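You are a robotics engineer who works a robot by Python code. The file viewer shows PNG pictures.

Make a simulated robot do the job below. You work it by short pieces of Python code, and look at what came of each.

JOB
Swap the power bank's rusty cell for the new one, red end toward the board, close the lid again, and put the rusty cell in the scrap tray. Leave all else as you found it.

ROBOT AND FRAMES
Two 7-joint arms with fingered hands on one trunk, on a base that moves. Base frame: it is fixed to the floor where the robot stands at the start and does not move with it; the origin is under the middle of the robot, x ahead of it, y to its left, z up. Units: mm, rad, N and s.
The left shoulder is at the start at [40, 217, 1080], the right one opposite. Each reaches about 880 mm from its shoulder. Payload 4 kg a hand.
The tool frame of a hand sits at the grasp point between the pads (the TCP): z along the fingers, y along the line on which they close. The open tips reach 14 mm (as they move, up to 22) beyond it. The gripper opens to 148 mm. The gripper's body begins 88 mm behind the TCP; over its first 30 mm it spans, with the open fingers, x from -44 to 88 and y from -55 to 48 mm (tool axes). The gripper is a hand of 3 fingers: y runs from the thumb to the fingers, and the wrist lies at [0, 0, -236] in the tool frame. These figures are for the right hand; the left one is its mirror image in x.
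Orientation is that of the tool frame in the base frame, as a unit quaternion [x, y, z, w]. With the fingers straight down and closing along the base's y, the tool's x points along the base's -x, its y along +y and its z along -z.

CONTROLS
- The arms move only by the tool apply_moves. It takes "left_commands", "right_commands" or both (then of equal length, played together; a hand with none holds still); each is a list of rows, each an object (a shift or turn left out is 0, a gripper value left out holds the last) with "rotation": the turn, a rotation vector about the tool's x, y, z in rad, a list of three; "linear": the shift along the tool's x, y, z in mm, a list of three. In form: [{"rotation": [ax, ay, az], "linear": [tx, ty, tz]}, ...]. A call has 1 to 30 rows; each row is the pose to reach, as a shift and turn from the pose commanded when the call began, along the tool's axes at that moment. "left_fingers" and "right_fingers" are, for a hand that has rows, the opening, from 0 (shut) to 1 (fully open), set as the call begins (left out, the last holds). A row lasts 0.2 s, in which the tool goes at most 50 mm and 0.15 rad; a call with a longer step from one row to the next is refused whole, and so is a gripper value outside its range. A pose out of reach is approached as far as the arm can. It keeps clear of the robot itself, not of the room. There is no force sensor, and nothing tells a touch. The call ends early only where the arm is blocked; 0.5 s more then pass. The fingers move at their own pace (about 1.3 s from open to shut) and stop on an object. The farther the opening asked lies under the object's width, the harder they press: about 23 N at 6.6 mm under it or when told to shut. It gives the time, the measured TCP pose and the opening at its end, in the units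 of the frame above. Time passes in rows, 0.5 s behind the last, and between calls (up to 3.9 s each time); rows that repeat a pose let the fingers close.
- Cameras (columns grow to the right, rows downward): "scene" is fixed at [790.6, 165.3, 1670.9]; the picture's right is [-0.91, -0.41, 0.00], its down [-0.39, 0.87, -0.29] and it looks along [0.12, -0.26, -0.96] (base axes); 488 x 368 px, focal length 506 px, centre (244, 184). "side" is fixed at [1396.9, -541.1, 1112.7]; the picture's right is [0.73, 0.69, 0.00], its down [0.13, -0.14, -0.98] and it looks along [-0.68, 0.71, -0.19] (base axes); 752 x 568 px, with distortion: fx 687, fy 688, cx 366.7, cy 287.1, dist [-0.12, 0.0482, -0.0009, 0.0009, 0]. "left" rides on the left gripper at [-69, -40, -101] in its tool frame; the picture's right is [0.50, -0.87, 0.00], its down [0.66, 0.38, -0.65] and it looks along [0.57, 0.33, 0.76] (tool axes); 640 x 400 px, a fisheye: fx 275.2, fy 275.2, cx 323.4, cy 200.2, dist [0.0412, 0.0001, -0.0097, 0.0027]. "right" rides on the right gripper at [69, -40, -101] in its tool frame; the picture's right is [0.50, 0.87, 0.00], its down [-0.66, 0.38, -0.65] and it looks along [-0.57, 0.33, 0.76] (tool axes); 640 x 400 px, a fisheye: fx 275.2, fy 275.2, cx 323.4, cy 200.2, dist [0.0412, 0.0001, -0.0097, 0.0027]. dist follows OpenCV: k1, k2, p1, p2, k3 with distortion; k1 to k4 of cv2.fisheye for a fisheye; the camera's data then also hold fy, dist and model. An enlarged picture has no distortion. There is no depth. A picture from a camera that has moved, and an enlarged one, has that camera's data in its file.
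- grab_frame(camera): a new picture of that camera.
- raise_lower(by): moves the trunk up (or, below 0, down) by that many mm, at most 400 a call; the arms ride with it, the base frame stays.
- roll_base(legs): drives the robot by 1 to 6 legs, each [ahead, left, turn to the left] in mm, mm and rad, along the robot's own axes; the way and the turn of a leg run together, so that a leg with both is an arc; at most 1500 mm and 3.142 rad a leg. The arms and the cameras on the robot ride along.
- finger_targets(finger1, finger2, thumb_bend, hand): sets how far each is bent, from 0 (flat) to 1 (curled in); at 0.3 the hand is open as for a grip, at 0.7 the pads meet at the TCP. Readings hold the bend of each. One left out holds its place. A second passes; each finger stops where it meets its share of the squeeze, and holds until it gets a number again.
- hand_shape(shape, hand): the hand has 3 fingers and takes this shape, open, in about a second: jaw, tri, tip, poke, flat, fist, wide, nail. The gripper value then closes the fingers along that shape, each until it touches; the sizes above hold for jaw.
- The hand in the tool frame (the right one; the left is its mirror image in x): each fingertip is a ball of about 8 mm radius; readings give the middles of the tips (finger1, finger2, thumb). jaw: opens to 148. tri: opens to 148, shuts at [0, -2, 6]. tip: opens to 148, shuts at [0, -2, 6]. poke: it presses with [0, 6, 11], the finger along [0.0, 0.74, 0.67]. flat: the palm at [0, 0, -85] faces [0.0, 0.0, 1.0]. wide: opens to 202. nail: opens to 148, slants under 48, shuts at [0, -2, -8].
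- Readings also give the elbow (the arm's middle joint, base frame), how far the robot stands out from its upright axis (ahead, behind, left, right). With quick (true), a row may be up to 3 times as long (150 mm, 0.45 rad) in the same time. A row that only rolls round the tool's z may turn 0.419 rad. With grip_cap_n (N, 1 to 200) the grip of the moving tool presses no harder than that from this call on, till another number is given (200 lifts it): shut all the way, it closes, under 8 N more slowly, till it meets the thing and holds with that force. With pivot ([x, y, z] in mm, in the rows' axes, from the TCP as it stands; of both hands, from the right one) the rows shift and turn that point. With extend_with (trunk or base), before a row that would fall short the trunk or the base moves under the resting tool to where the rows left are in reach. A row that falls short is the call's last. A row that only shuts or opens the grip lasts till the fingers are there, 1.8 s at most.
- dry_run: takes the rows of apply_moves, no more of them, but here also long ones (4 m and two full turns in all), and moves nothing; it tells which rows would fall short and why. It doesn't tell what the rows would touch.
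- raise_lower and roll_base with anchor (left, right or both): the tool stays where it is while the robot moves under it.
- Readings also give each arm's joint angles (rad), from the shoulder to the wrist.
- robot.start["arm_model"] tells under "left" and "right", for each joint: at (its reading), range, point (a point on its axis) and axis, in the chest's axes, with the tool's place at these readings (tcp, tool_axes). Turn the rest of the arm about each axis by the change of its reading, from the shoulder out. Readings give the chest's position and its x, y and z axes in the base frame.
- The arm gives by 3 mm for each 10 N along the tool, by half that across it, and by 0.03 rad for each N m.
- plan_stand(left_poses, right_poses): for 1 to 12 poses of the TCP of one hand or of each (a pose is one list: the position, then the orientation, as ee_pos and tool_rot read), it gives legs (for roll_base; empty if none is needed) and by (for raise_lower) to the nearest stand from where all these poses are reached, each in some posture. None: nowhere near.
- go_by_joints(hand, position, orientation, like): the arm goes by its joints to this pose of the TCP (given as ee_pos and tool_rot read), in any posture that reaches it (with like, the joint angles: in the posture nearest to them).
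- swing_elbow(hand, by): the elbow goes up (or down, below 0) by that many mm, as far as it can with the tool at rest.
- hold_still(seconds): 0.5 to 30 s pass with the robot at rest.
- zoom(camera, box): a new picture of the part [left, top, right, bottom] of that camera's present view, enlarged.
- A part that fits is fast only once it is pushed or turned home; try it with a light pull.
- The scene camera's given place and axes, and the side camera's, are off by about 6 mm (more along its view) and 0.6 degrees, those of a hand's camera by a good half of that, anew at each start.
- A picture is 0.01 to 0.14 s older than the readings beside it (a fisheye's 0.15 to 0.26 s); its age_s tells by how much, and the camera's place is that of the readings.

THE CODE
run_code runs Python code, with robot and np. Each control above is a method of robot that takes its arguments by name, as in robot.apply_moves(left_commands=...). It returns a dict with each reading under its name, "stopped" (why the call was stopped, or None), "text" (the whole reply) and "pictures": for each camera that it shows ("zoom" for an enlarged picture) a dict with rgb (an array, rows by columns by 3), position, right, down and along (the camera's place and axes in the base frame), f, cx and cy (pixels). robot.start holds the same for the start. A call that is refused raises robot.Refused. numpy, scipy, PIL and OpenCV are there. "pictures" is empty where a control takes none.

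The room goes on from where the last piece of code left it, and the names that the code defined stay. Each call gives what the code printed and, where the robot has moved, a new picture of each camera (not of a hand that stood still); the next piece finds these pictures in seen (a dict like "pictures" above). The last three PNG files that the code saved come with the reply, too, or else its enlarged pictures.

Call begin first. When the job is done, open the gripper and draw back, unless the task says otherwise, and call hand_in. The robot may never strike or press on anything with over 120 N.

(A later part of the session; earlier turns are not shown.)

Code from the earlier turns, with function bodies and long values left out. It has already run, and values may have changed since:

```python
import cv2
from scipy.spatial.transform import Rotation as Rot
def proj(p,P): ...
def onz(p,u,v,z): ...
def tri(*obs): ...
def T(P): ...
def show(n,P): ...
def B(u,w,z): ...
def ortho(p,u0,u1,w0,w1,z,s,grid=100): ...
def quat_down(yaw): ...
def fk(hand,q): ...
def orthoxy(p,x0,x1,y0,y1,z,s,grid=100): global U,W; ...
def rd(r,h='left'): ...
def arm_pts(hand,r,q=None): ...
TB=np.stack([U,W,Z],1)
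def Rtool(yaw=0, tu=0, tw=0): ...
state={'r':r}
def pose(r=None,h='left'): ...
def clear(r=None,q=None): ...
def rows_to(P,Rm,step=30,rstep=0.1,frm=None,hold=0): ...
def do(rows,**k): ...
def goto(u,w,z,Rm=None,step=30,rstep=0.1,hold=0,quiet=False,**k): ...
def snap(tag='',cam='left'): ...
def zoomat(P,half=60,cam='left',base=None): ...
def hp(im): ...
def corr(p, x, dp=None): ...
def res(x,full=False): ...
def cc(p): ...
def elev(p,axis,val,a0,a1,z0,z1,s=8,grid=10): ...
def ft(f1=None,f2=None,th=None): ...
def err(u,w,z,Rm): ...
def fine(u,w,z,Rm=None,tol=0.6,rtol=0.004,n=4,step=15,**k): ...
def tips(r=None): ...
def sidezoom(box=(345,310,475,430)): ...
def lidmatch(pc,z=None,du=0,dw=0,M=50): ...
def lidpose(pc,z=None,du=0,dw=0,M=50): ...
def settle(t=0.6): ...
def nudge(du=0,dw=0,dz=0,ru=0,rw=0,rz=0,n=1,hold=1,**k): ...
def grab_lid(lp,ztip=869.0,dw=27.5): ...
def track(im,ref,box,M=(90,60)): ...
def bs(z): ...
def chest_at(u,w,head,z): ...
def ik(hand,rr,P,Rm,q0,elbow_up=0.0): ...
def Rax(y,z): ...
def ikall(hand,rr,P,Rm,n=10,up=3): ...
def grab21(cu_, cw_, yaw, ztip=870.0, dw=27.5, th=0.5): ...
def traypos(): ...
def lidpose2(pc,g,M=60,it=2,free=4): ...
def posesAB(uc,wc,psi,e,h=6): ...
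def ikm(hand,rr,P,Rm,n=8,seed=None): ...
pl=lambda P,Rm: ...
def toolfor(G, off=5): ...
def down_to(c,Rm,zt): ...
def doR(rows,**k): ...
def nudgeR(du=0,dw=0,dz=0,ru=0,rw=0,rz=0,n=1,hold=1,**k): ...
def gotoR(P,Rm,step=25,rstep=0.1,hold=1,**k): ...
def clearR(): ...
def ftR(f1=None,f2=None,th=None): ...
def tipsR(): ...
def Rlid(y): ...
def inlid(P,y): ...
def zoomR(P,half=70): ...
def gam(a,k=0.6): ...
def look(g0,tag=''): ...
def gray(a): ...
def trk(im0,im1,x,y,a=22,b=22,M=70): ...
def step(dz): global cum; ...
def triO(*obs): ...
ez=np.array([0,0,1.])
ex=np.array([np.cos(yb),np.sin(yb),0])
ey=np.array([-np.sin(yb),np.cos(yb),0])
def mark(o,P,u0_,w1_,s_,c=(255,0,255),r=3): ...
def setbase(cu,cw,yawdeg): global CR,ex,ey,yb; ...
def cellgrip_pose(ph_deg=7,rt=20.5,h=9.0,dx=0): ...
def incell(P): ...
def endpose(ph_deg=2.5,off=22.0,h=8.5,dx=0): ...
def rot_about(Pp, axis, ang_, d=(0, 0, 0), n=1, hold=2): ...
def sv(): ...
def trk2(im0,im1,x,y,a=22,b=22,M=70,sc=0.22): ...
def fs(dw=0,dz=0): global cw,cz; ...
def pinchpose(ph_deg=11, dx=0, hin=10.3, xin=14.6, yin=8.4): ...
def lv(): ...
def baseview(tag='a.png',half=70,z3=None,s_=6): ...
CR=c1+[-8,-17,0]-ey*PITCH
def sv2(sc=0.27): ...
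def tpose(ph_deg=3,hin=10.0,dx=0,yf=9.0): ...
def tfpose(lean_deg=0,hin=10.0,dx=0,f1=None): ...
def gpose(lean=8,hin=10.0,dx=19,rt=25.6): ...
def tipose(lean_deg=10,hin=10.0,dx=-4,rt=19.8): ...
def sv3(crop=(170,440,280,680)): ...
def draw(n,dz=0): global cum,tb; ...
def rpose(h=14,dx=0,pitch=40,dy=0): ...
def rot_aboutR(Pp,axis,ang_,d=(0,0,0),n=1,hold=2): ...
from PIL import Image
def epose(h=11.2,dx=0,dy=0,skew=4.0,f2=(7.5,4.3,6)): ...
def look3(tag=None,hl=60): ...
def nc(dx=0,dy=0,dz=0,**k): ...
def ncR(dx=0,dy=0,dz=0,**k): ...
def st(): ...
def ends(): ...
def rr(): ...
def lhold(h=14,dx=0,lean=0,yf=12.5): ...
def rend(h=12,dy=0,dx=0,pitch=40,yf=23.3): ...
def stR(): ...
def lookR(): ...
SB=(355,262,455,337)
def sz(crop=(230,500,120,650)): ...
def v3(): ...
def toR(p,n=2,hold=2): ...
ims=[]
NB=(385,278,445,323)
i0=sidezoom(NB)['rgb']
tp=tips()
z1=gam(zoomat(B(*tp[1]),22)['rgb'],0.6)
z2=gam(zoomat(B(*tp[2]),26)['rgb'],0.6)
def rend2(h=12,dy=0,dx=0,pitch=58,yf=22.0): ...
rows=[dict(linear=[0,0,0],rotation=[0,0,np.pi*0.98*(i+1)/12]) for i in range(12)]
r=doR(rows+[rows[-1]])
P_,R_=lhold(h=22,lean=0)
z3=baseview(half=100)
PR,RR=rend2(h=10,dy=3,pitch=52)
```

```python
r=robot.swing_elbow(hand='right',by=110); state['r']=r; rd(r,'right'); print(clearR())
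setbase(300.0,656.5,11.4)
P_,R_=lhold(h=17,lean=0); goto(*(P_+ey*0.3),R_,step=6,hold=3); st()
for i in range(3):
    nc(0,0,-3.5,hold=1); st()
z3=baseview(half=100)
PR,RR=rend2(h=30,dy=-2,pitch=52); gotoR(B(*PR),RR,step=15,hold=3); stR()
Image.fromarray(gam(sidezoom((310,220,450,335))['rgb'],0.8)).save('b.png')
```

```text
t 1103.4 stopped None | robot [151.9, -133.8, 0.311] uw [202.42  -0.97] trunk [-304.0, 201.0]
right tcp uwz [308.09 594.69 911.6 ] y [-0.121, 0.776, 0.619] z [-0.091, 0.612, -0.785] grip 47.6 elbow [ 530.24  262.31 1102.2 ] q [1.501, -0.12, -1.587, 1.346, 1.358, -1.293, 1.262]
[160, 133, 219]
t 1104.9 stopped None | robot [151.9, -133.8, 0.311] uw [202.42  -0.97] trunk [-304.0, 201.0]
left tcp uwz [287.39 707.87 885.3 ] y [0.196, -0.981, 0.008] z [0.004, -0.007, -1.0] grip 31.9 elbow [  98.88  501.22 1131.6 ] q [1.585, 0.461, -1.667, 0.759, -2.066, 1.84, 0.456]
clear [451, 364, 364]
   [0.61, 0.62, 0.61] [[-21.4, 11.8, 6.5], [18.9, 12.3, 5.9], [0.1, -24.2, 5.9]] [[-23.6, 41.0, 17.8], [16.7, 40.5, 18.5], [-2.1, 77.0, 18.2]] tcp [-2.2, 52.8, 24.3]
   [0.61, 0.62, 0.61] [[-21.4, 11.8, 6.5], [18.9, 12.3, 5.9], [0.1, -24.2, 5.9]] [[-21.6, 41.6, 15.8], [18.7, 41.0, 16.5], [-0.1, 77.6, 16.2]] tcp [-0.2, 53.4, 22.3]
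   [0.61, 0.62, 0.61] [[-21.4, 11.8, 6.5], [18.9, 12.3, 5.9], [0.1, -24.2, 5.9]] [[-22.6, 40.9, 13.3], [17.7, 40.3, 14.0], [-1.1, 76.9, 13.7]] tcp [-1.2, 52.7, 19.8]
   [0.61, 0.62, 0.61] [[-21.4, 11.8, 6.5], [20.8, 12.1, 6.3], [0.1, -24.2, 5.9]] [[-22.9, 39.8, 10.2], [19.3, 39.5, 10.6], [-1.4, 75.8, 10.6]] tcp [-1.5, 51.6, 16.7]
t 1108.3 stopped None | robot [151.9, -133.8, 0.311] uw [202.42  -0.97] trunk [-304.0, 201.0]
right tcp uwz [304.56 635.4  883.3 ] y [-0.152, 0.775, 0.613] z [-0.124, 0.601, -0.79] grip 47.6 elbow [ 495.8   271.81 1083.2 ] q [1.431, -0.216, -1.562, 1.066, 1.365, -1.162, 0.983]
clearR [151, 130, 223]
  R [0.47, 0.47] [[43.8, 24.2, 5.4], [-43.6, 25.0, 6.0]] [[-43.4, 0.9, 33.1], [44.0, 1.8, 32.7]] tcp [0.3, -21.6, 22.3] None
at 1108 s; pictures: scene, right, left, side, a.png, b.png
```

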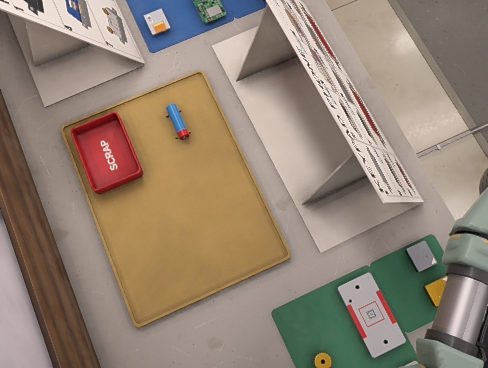

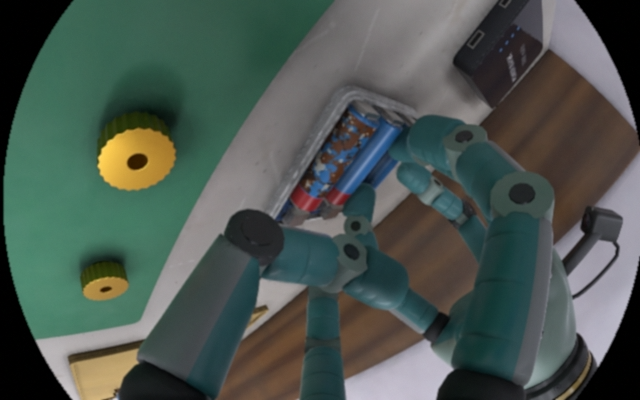

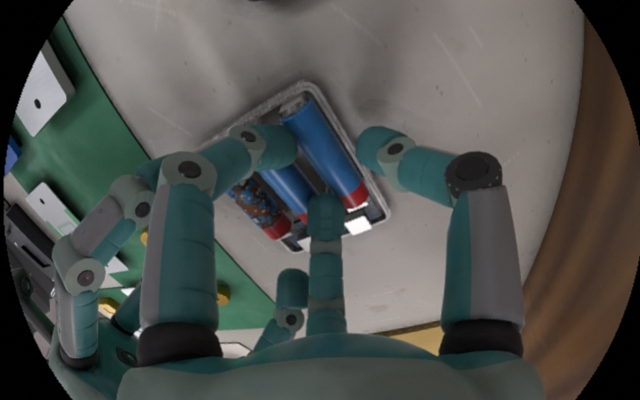

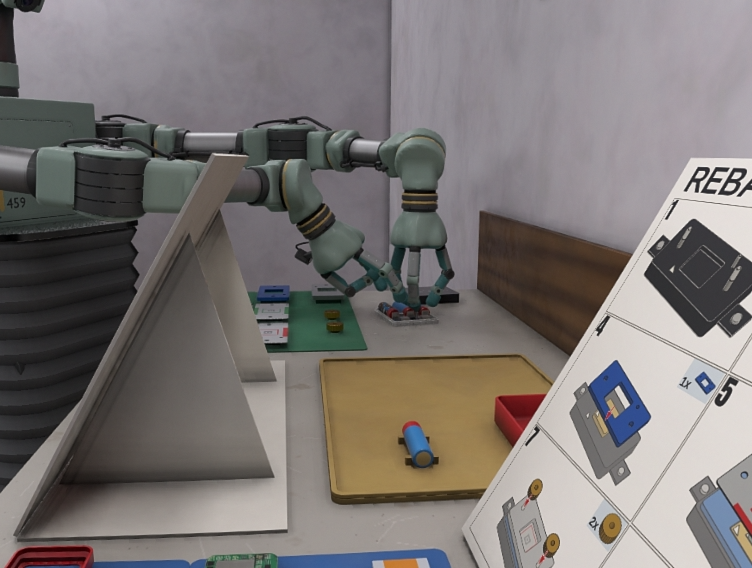

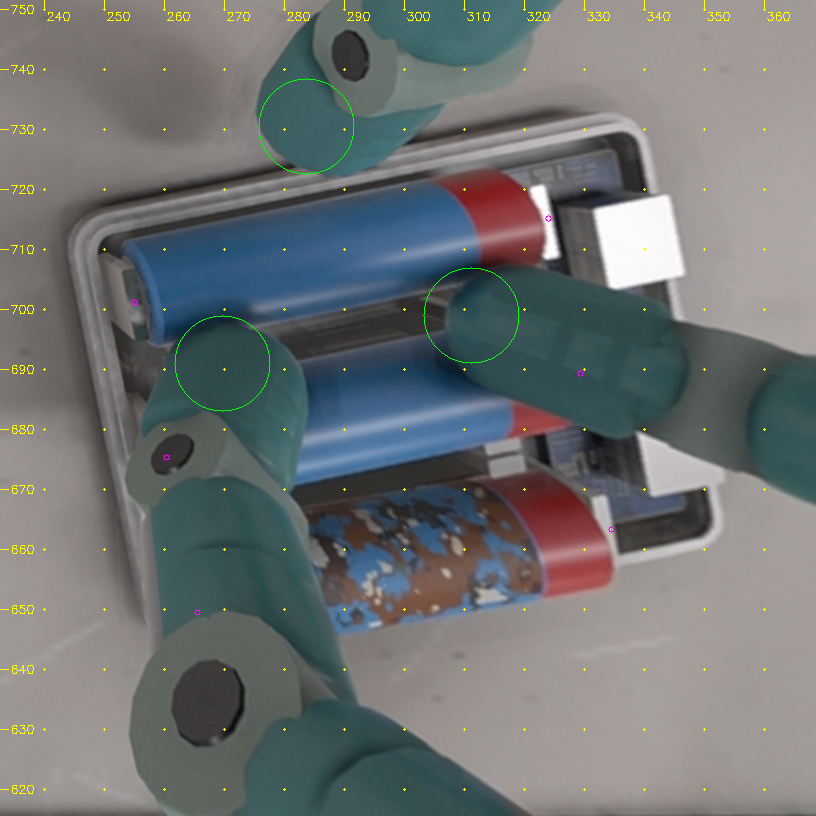

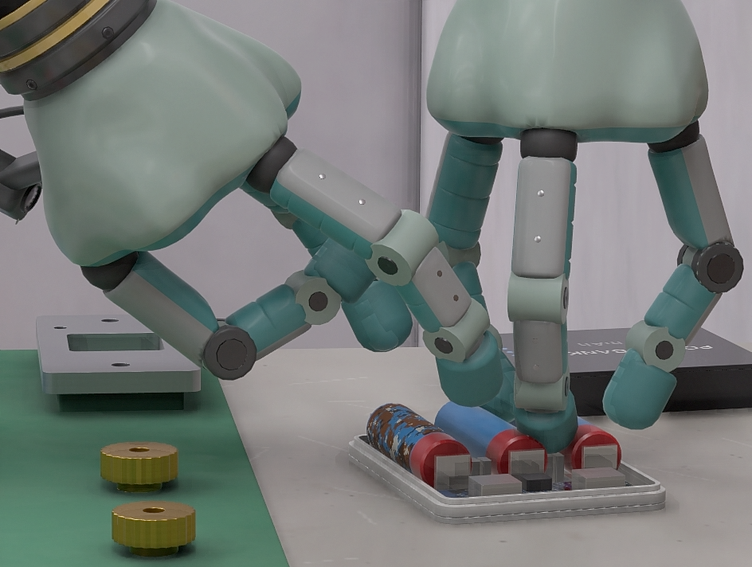

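```python
setbase(298.8,656.4,11.4)
nc(0,0,-7.5,n=3,hold=1); st()
def tipmidR(yf):
    P,Rm=pose(h='right'); return incell(T(P+Rm@np.array([0,yf,6])))[0]
def toRt(p,yf=22,n=2,hold=2):
    d=np.array(p,float)-tipmidR(yf); return ncR(*d,n=n,hold=hold)
toRt([0,0,18],23,n=3); stR()
ftR(0.487,0.487,None); stR()
toRt([0,0,13],23); stR(); print(tipmidR(23))
def v4():
    a=zoomR(B(*(CR-ex*36+ez*8)),34); d=cc(zoomat(B(*(CR+ex*36+ez*8)),24)); s_=gam(sidezoom(SB)['rgb'],0.8)[200:500,100:480]
    return np.hstack([s_,cv2.resize(gam(a['rgb'],0.65),(300,300)),cv2.resize(gam(d['rgb'],0.7),(300,300))])
Image.fromarray(v4()).save('a.png')
Image.fromarray(gam(zoomR(B(*(CR-ex*20+ez*8)),60)['rgb'],0.65)).save('b.png')
```

```text
[0.61, 0.61, 0.61] [[-21.4, 11.8, 6.5], [21.6, 11.5, 5.3], [0.1, -24.2, 5.9]] [[-22.5, 40.3, 10.8], [20.5, 40.6, 12.3], [-1.0, 76.3, 11.1]] tcp [-1.2, 52.2, 17.3]
  R [0.47, 0.47] [[43.8, 24.2, 5.4], [-43.6, 25.0, 6.0]] [[-41.9, 1.1, 18.8], [45.5, 2.1, 18.4]] tcp [1.8, -21.3, 8.0] None
R [0.48, 0.48, 1.0] [[41.8, 25.3, 6.6], [-43.6, 25.0, 6.0], [0.4, 29.1, -40.0]] None
  R [0.48, 0.48] [[41.8, 25.3, 6.6], [-43.6, 25.0, 6.0]] [[-39.6, 2.9, 18.3], [45.8, 2.1, 18.2]] tcp [2.1, -21.2, 7.8] None
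  R [0.48, 0.48] [[41.8, 25.3, 6.6], [-43.6, 25.0, 6.0]] [[-41.1, 2.4, 13.6], [44.3, 1.6, 13.6]] tcp [0.6, -21.8, 3.2] None
[ 0.7  0.1 12.5]
at 1113 s; pictures: scene, right, side, a.png, b.png
```

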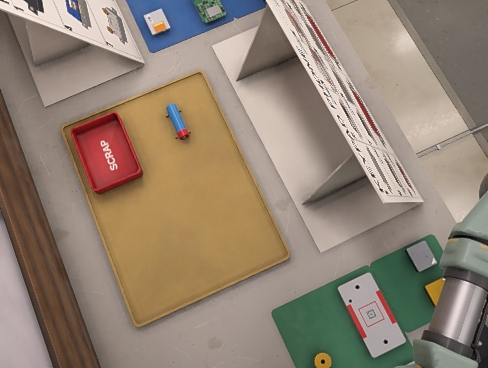

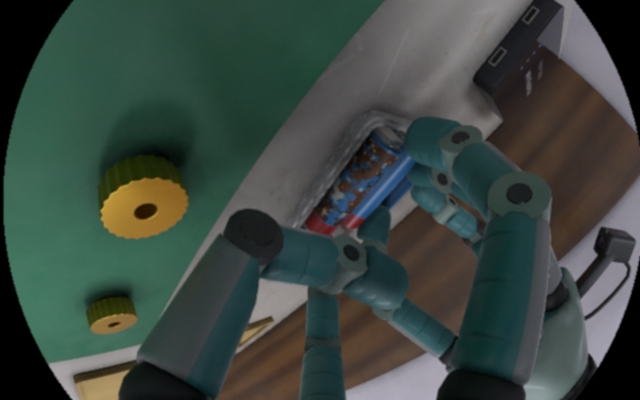

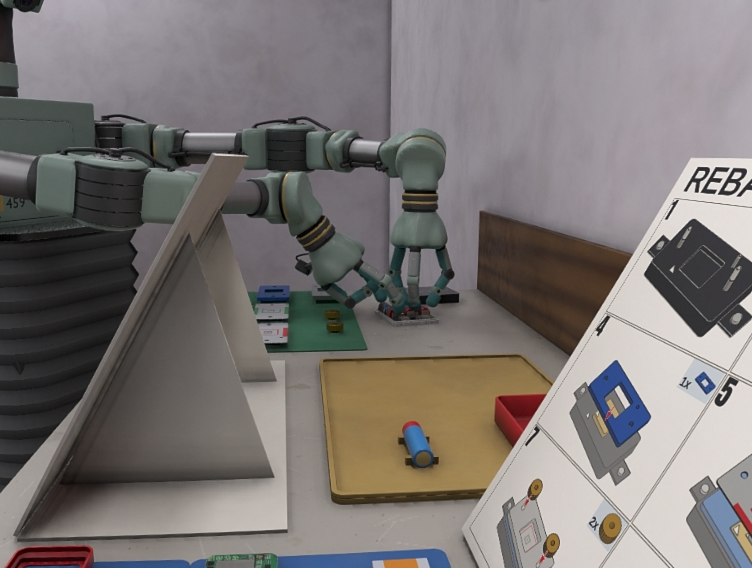

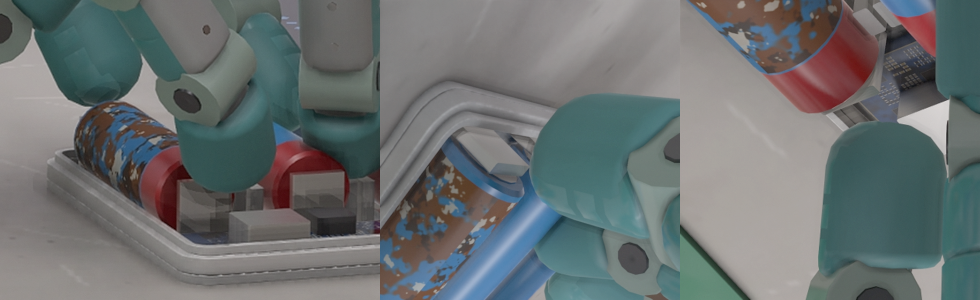

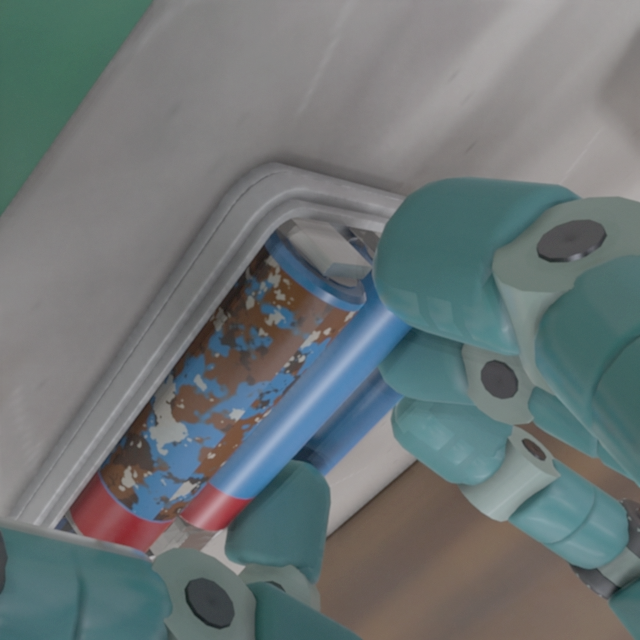

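```python
def overlay(z,g=0.65,balls=None):
    im=np.ascontiguousarray(gam(z['rgb'],g))
    def pl(P,c,closed=False):
        q=proj(z,np.array([B(*p) for p in P])); cv2.polylines(im,[np.round(q*8).astype(np.int32)],closed,c,1,cv2.LINE_AA,3)
    t=np.linspace(0,np.pi,20)
    for sg in (1,-1):
        pl([CR+ex*sg*32.5+9.2*(ey*np.cos(a)+ez*np.sin(a)) for a in t],(255,0,255))
        pl([CR+ex*sg*x+ey*y+ez*4.3 for x,y in ((34.2,-6),(36.2,-6),(36.2,6),(34.2,6))],(255,255,0),True)
    cam=T(z['position'])
    for p in (tipsR()[:2] if balls is None else balls):
        v=p-cam; v/=np.linalg.norm(v); a=np.cross(v,ez); a/=np.linalg.norm(a); b_=np.cross(v,a)
        pl([p+7.5*(a*np.cos(q)+b_*np.sin(q)) for q in np.linspace(0,2*np.pi,40)],(0,255,0))
    return im
Image.fromarray(overlay(zoomR(B(*(CR-ex*37+ez*9)),32))).save('a.png')
Image.fromarray(overlay(sidezoom((372,285,432,330)),0.8)).save('b.png')
Image.fromarray(overlay(cc(zoomat(B(*(CR+ex*37+ez*9)),24)))).save('c.png')
```

```text
at 1113 s; pictures: a.png, b.png, c.png
```

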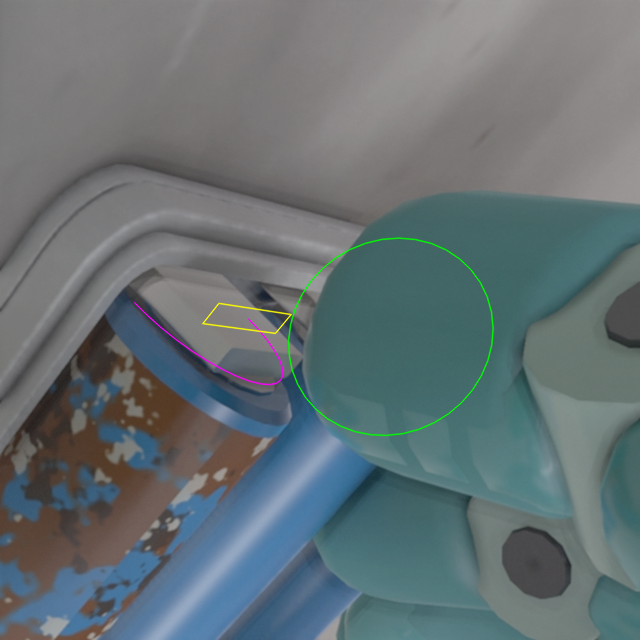

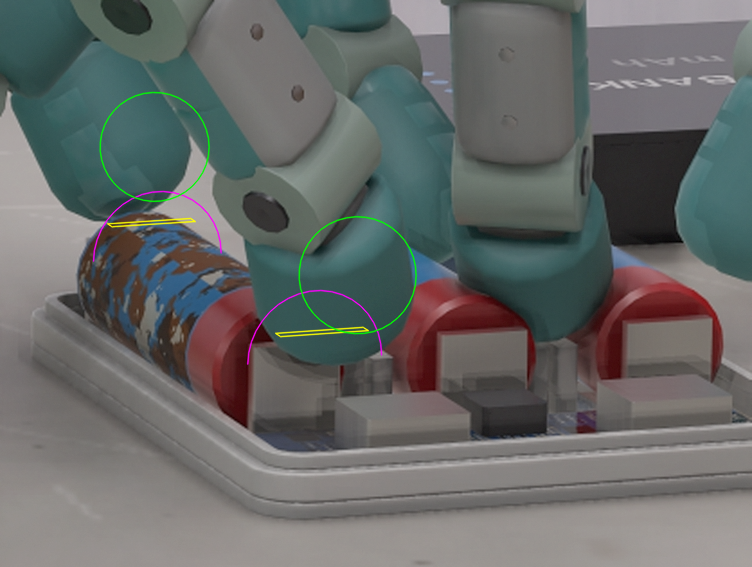

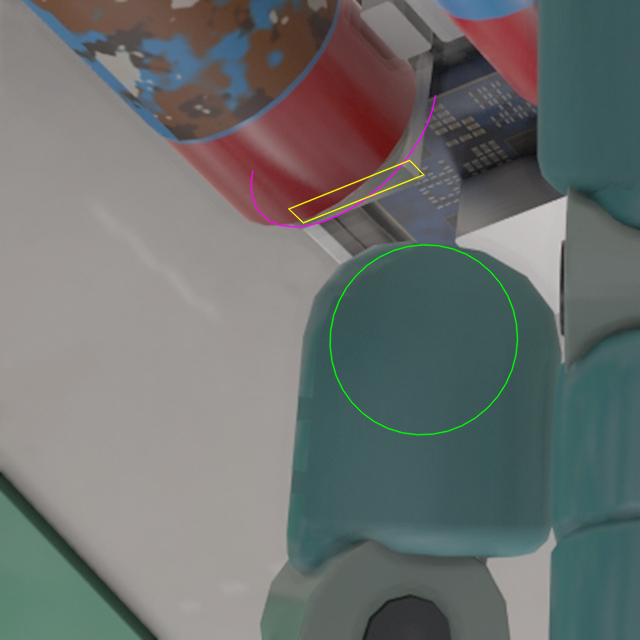

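```python
a_=-0.02*ey; d=-1.3*ex+0.5*ey-0.3*ez
nudgeR(d[0],d[1],d[2],a_[0],a_[1],0,hold=2); stR(); print(tipmidR(23))
ims=[]
for b in (0.5,0.512):
    r=robot.finger_targets(hand='right',finger1=b,finger2=b); state['r']=r; print(round(b,3)); stR(); ims.append(v4())
Image.fromarray(np.vstack(ims)).save('b.png')
Image.fromarray(overlay(zoomR(B(*(CR-ex*37+ez*9)),32))).save('a.png')
Image.fromarray(overlay(sidezoom((372,285,432,330)),0.8)).save('c.png')
```

```text
R [0.48, 0.48] [[41.8, 25.3, 6.6], [-43.6, 25.0, 6.0]] [[-44.0, 2.0, 10.7], [41.4, 1.2, 12.2]] tcp [-2.1, -22.1, 1.0] None
[-2.2 -0.3 10.3]
0.5
  R [0.5, 0.51] [[39.7, 22.1, 6.2], [-38.8, 22.1, 5.3]] [[-41.5, -0.2, 12.0], [37.0, -1.0, 14.2]] tcp [-1.7, -21.6, 4.1] None
0.512
  R [0.52, 0.52] [[34.6, 21.0, 5.6], [-35.1, 23.2, 3.8]] [[-37.8, -2.7, 12.4], [31.9, -1.8, 16.7]] tcp [-2.9, -22.5, 4.6] None
at 1116 s; pictures: scene, right, side, b.png, a.png, c.png
```

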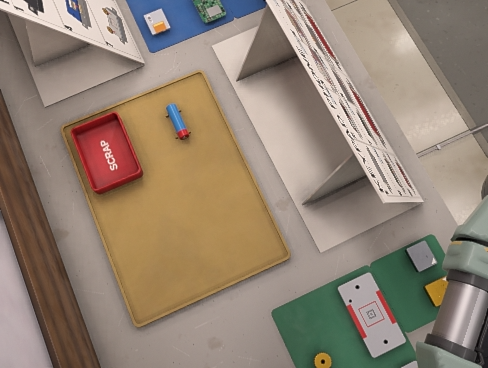

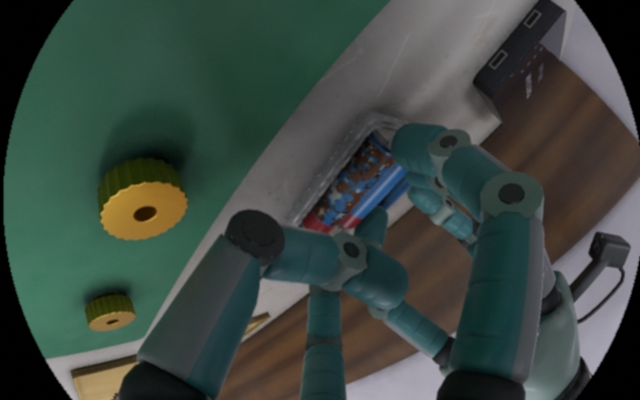

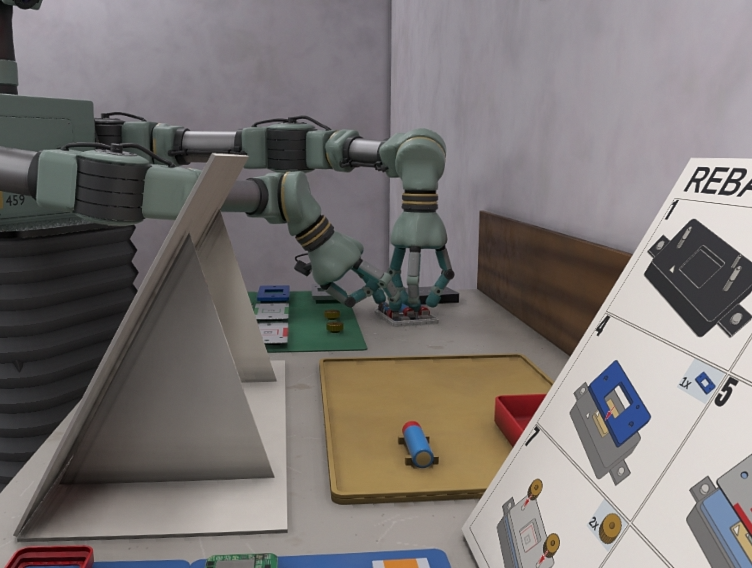

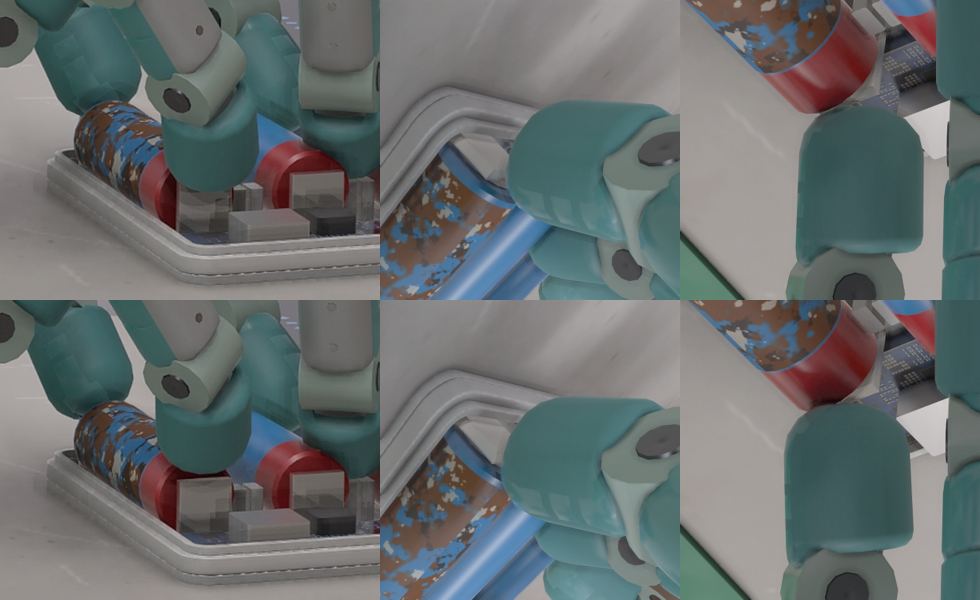

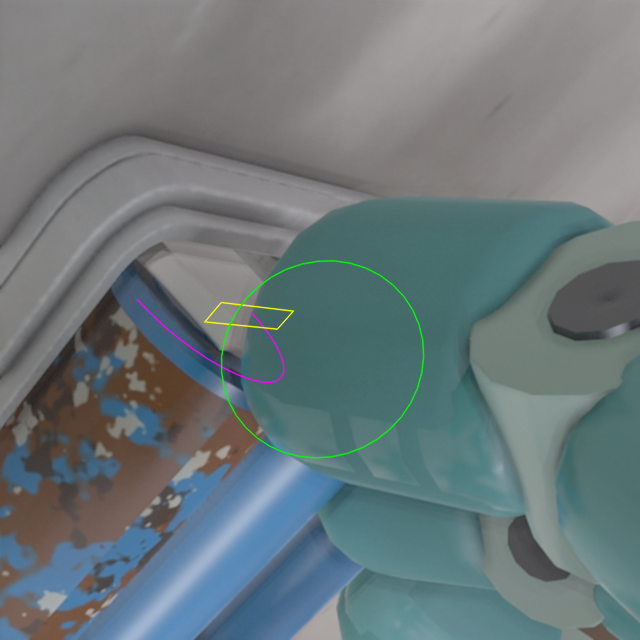

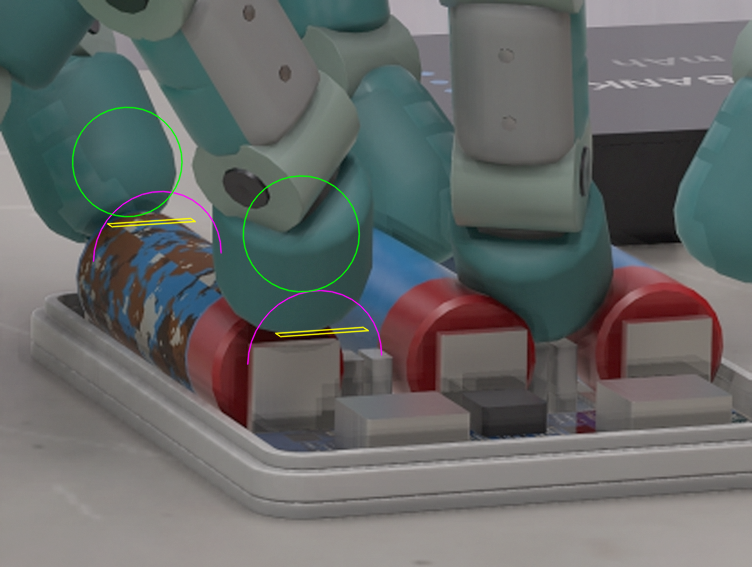

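```python
ncR(0,0,5,hold=0)
ftR(0.475,0.475,None); settle(0.5); stR()
a_=0.006*ey; nudgeR(0,0,0,a_[0],a_[1],0,hold=1)
def servoR(p,yf,tol=0.45,gain=0.6,nmax=8):
    for i in range(nmax):
        e=np.array(p,float)-tipmidR(yf)
        if np.abs(e).max()<tol: break
        ncR(*(gain*e),n=1,hold=1)
    print('servo',i,tipmidR(yf))
servoR([0.2,1.0,12.2],22.8); stR()
settle(0.5); print(tipmidR(22.8))
P,Rm=pose(h='right'); print('x axis',T(Rm[:,0]*100)@ex,T(Rm[:,0]*100)@ey,T(Rm[:,0]*100)[2])
Image.fromarray(overlay(zoomR(B(*(CR-ex*37+ez*9)),32))).save('a.png')
Image.fromarray(overlay(sidezoom((372,285,432,330)),0.8)).save('b.png')
Image.fromarray(overlay(cc(zoomat(B(*(CR+ex*37+ez*9)),24)))).save('c.png')
```

```text
R [0.47, 0.47, 1.0] [[44.2, 24.9, 6.1], [-42.2, 25.3, 5.9], [0.4, 29.1, -40.0]] None
  R [0.47, 0.47] [[44.2, 24.9, 6.1], [-44.7, 24.9, 6.6]] [[-47.4, 1.8, 17.9], [41.5, 2.3, 19.2]] tcp [-2.9, -21.5, 8.2] None
servo 7 [-0.6  1.  11.8]
  R [0.47, 0.47] [[44.2, 24.9, 6.1], [-44.7, 24.9, 6.6]] [[-44.8, 2.5, 12.3], [44.1, 3.2, 13.3]] tcp [-0.4, -20.7, 2.6] None
[-0.6  1.1 11.6]
x axis -99.98757491928075 -0.4824945535409926 -1.50068676512633
at 1125 s; pictures: scene, right, side, a.png, b.png, c.png
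```

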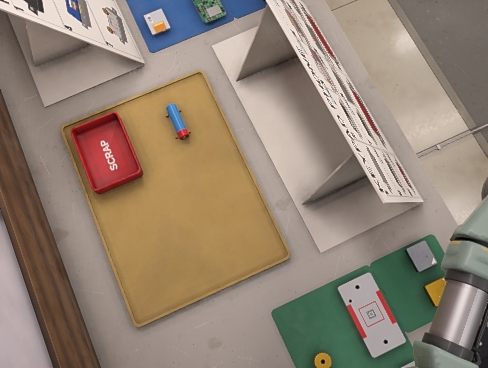

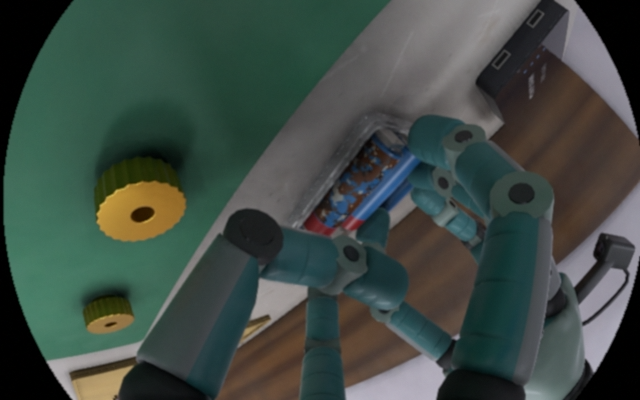

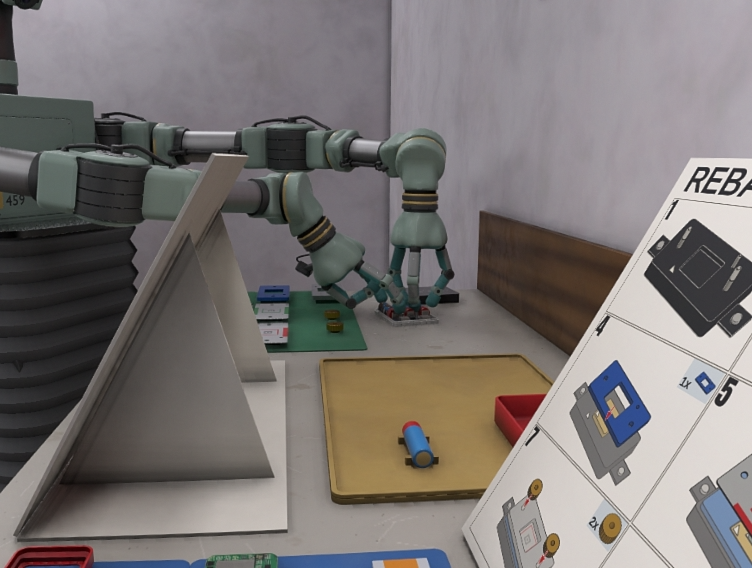

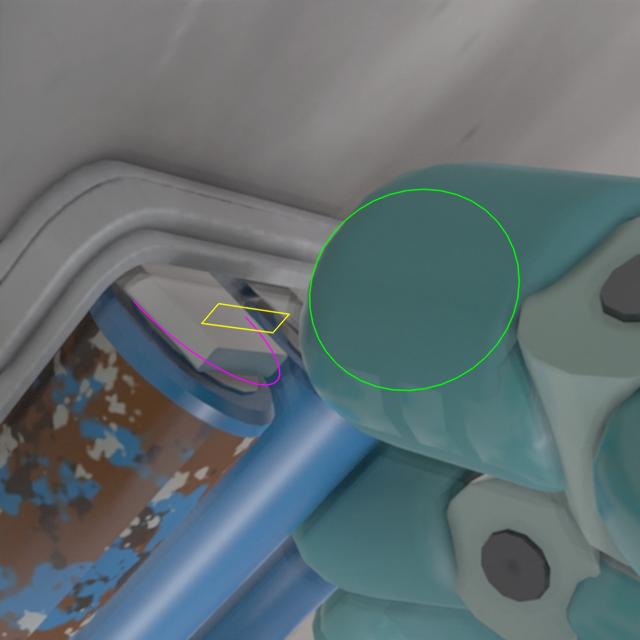

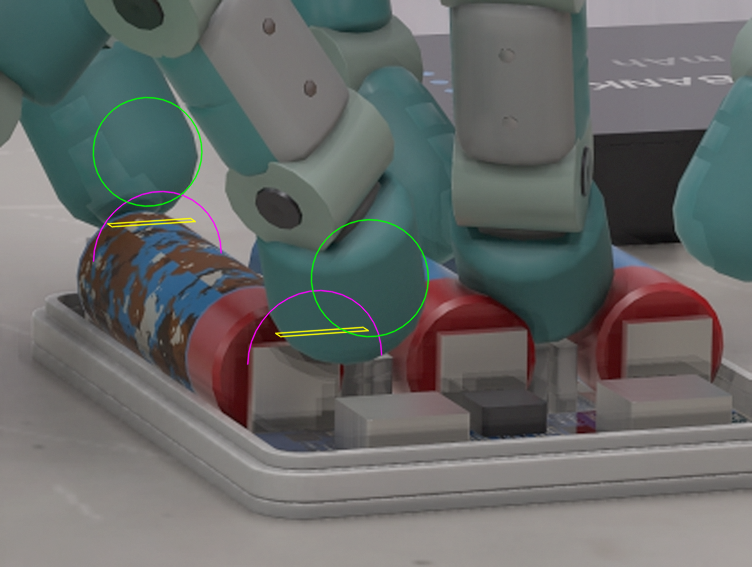

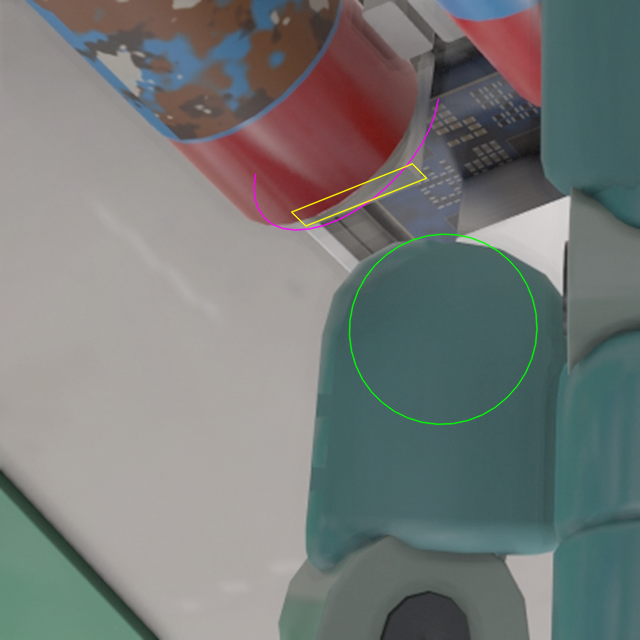

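```python
ncR(0.7,0,0.5,hold=2); settle(0.5); print(tipmidR(22.8))
ims=[]
m=tipmidR(22.8)
if 11.8<m[2]<13.0 and abs(m[0]-0.2)<1.0:
    for b in (0.495,0.505,0.517):
        r=robot.finger_targets(hand='right',finger1=b,finger2=b); state['r']=r; print(round(b,3)); stR(); ims.append(v4())
    Image.fromarray(np.vstack(ims)).save('b.png')
    Image.fromarray(overlay(zoomR(B(*(CR-ex*37+ez*9)),32))).save('a.png')
    Image.fromarray(overlay(sidezoom((372,285,432,330)),0.8)).save('c.png')
```

```text
[ 1.2  1.2 12.2]
at 1127 s; pictures: scene, side
```

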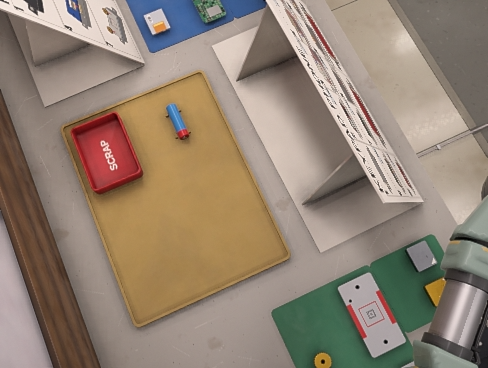

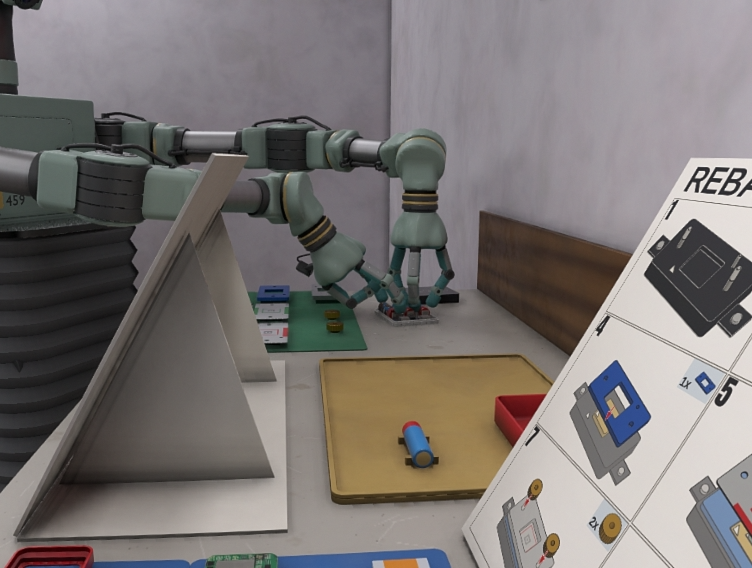

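```python
ims=[]
for b in (0.495,0.505,0.517):
    r=robot.finger_targets(hand='right',finger1=b-0.005,finger2=b+0.005); state['r']=r; print(round(b,3)); stR(); ims.append(v4())
Image.fromarray(np.vstack(ims)).save('b.png')
Image.fromarray(overlay(zoomR(B(*(CR-ex*37+ez*9)),32))).save('a.png')
Image.fromarray(overlay(sidezoom((372,285,432,330)),0.8)).save('c.png')
```

```text
0.495
  R [0.49, 0.5] [[41.3, 22.7, 6.5], [-38.8, 22.8, 6.6]] [[-40.0, 1.2, 11.1], [40.1, 1.7, 12.3]] tcp [1.5, -20.6, 3.0] None
0.505
  R [0.5, 0.51] [[38.2, 21.8, 6.4], [-37.9, 20.9, 6.3]] [[-37.1, 1.0, 11.5], [39.0, 0.6, 12.1]] tcp [1.3, -19.9, 3.7] None
0.517
  R [0.52, 0.52] [[35.8, 20.6, 4.2], [-36.8, 20.3, 8.3]] [[-34.2, -2.0, 14.3], [38.5, 0.7, 12.2]] tcp [1.9, -20.6, 5.6] None
at 1130 s; pictures: scene, right, side, b.png, a.png, c.png
```

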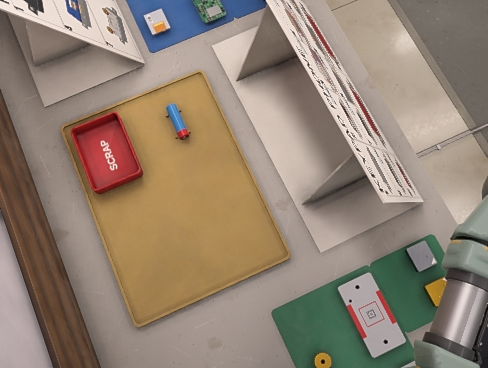

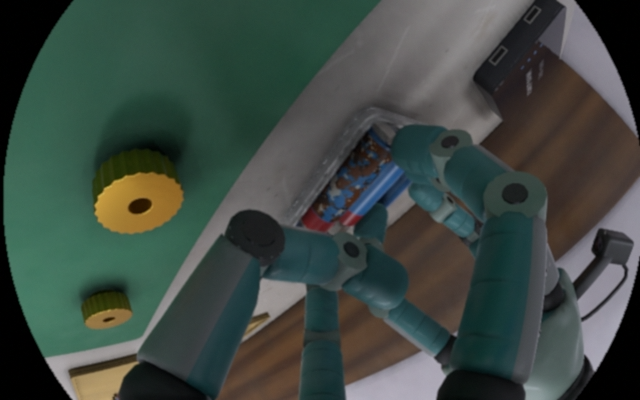

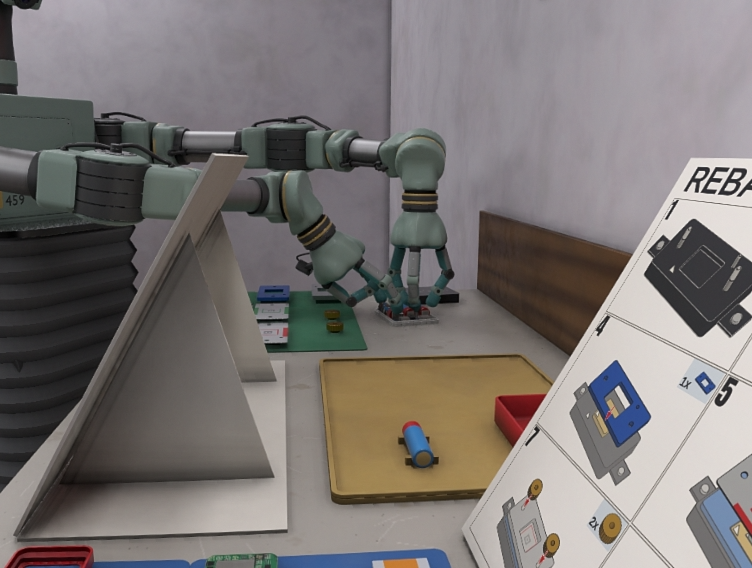

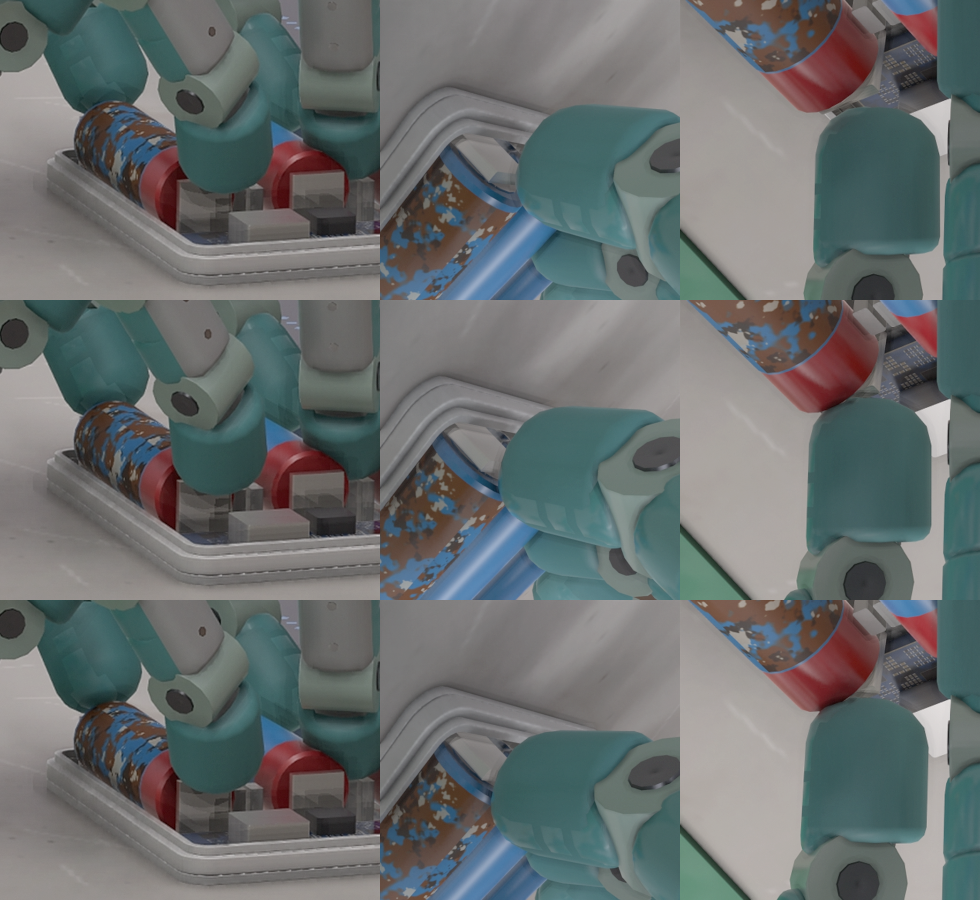

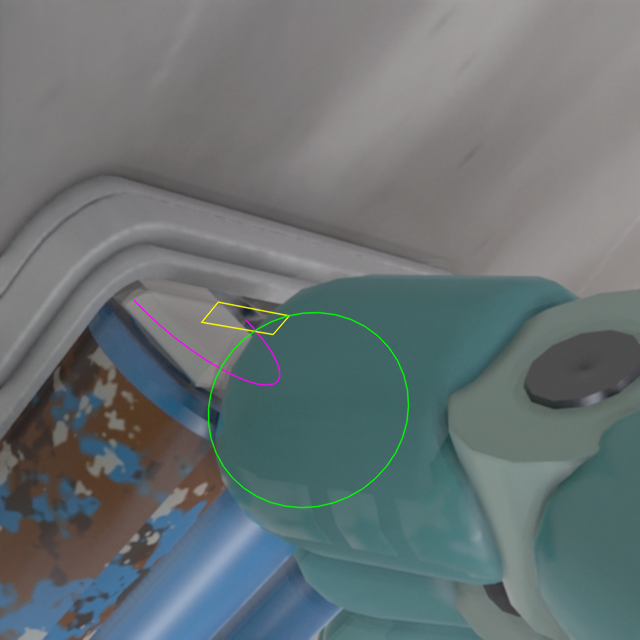

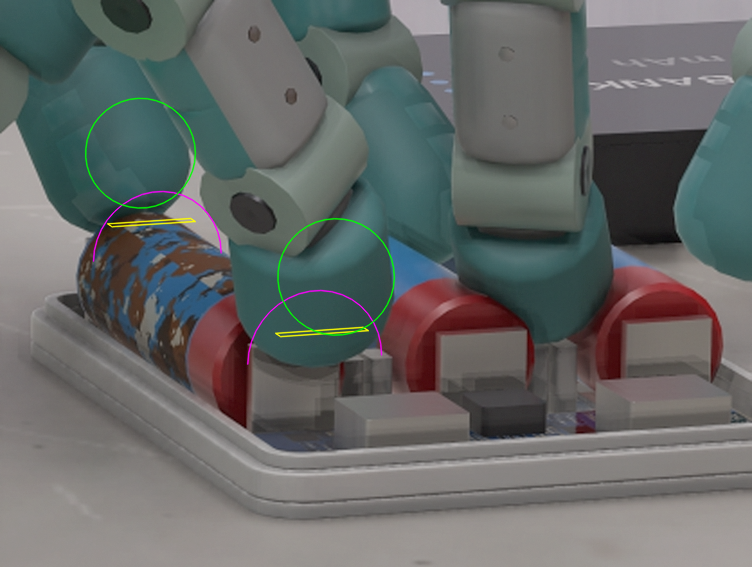

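```python
ims=[]
for i in range(3):
    settle(0.5); stR(); ims.append(v4())
Image.fromarray(np.vstack(ims)).save('b.png')
```

```text
R [0.52, 0.52] [[35.2, 20.4, 5.4], [-36.8, 20.3, 8.3]] [[-33.5, -1.2, 13.4], [38.5, 0.8, 12.1]] tcp [1.9, -20.5, 5.6] None
  R [0.52, 0.52] [[35.8, 20.7, 5.2], [-36.8, 20.3, 8.3]] [[-34.0, -1.0, 13.7], [38.6, 0.9, 12.1]] tcp [2.0, -20.4, 5.6] None
  R [0.52, 0.52] [[35.8, 20.7, 5.2], [-36.8, 20.3, 8.3]] [[-34.0, -1.0, 13.7], [38.6, 0.9, 12.1]] tcp [2.0, -20.4, 5.6] None
at 1131 s; pictures: scene, side, b.png
```

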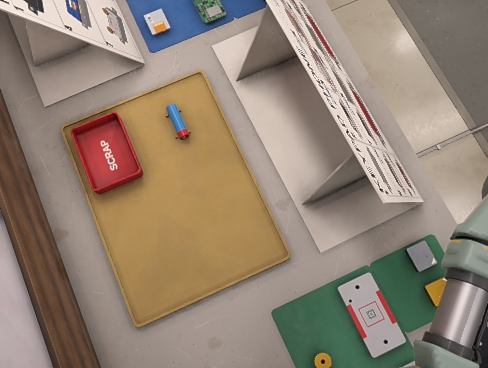

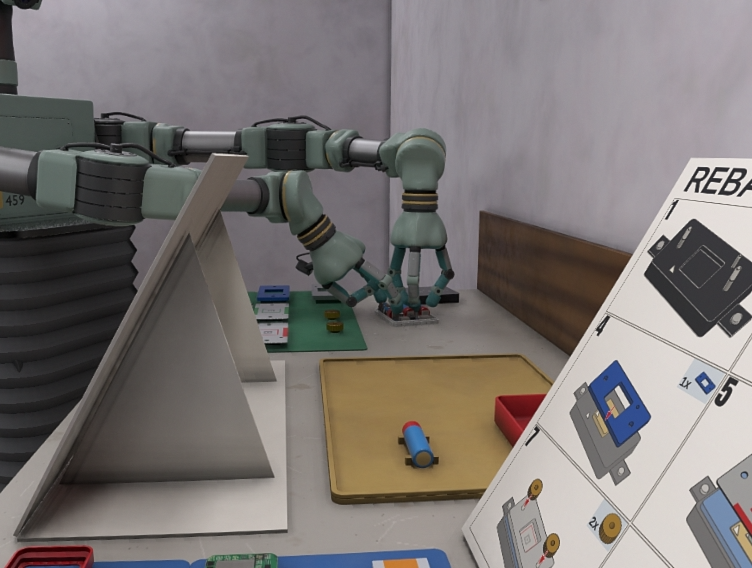

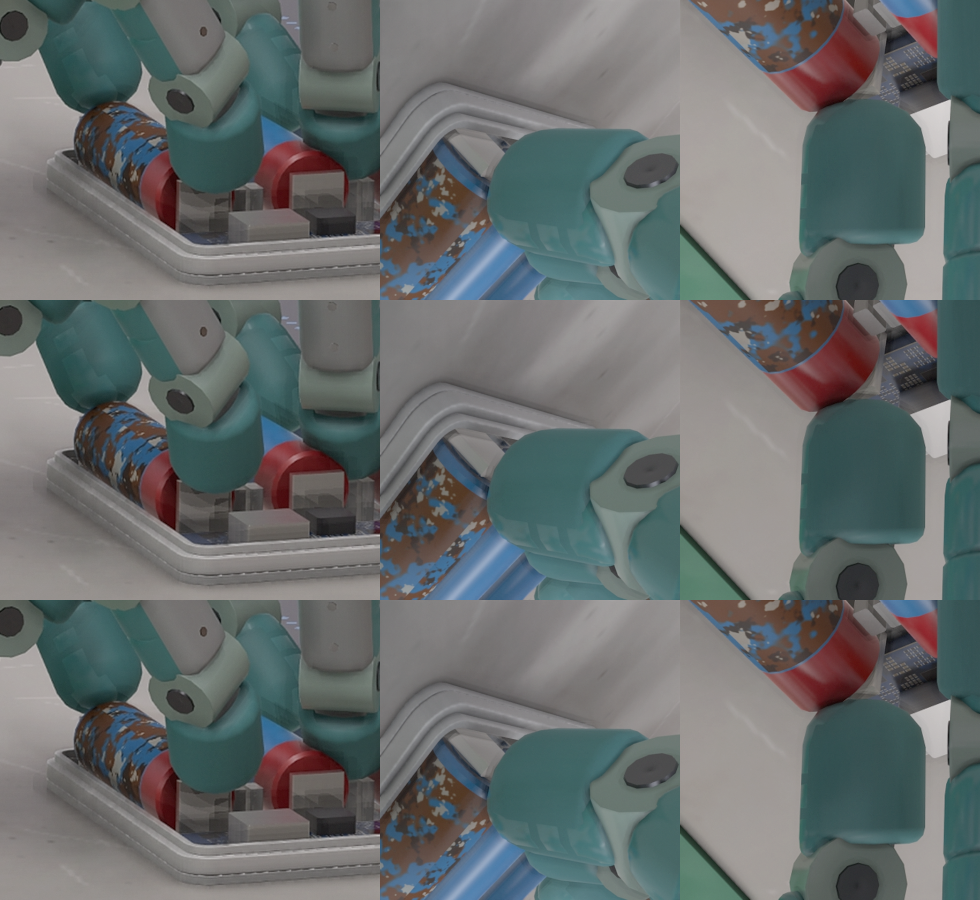

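```python
def rotR(Pp,axis,ang_,d=(0,0,0),n=1,hold=1):
    P,Rm=pose(h='right'); Pt=T(P); rows=[]
    for i in range(n):
        k=(i+1)/n; Rr=Rot.from_rotvec(np.array(axis,float)*ang_*k).as_matrix()
        dd=Rr@(Pt-Pp)+Pp-Pt+np.array(d,float)*k
        rows.append(dict(linear=(Rm.T@TB@dd).tolist(),rotation=(Rm.T@TB@(np.array(axis,float)*ang_*k)).tolist()))
    return doR(rows+[rows[-1]]*hold)
ims=[]
r=robot.finger_targets(hand='right',finger1=0.485); state['r']=r; stR(); ims.append(v4())
rotR(tipsR()[1],ey,-0.035,d=ey*0.7); stR(); ims.append(v4())
r=robot.finger_targets(hand='right',finger1=0.503); state['r']=r; stR(); ims.append(v4())
Image.fromarray(np.vstack(ims)).save('b.png')
Image.fromarray(overlay(zoomR(B(*(CR-ex*37+ez*9)),32))).save('a.png')
Image.fromarray(overlay(sidezoom((372,285,432,330)),0.8)).save('c.png')
```

```text
R [0.48, 0.52] [[42.8, 24.1, 4.1], [-35.8, 17.0, 7.9]] [[-39.6, 1.4, 13.6], [39.1, -1.7, 7.6]] tcp [3.4, -20.1, 2.8] None
  R [0.48, 0.52] [[42.8, 24.1, 4.1], [-35.5, 21.2, 7.6]] [[-42.1, 0.9, 13.2], [36.4, 0.8, 12.9]] tcp [1.3, -20.6, 3.9] None
  R [0.51, 0.51] [[38.7, 21.3, 4.8], [-36.2, 22.5, 5.2]] [[-37.7, 0.4, 11.2], [37.1, 1.9, 15.4]] tcp [1.5, -19.2, 3.8] None
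at 1135 s; pictures: scene, side, b.png, a.png, c.png
```

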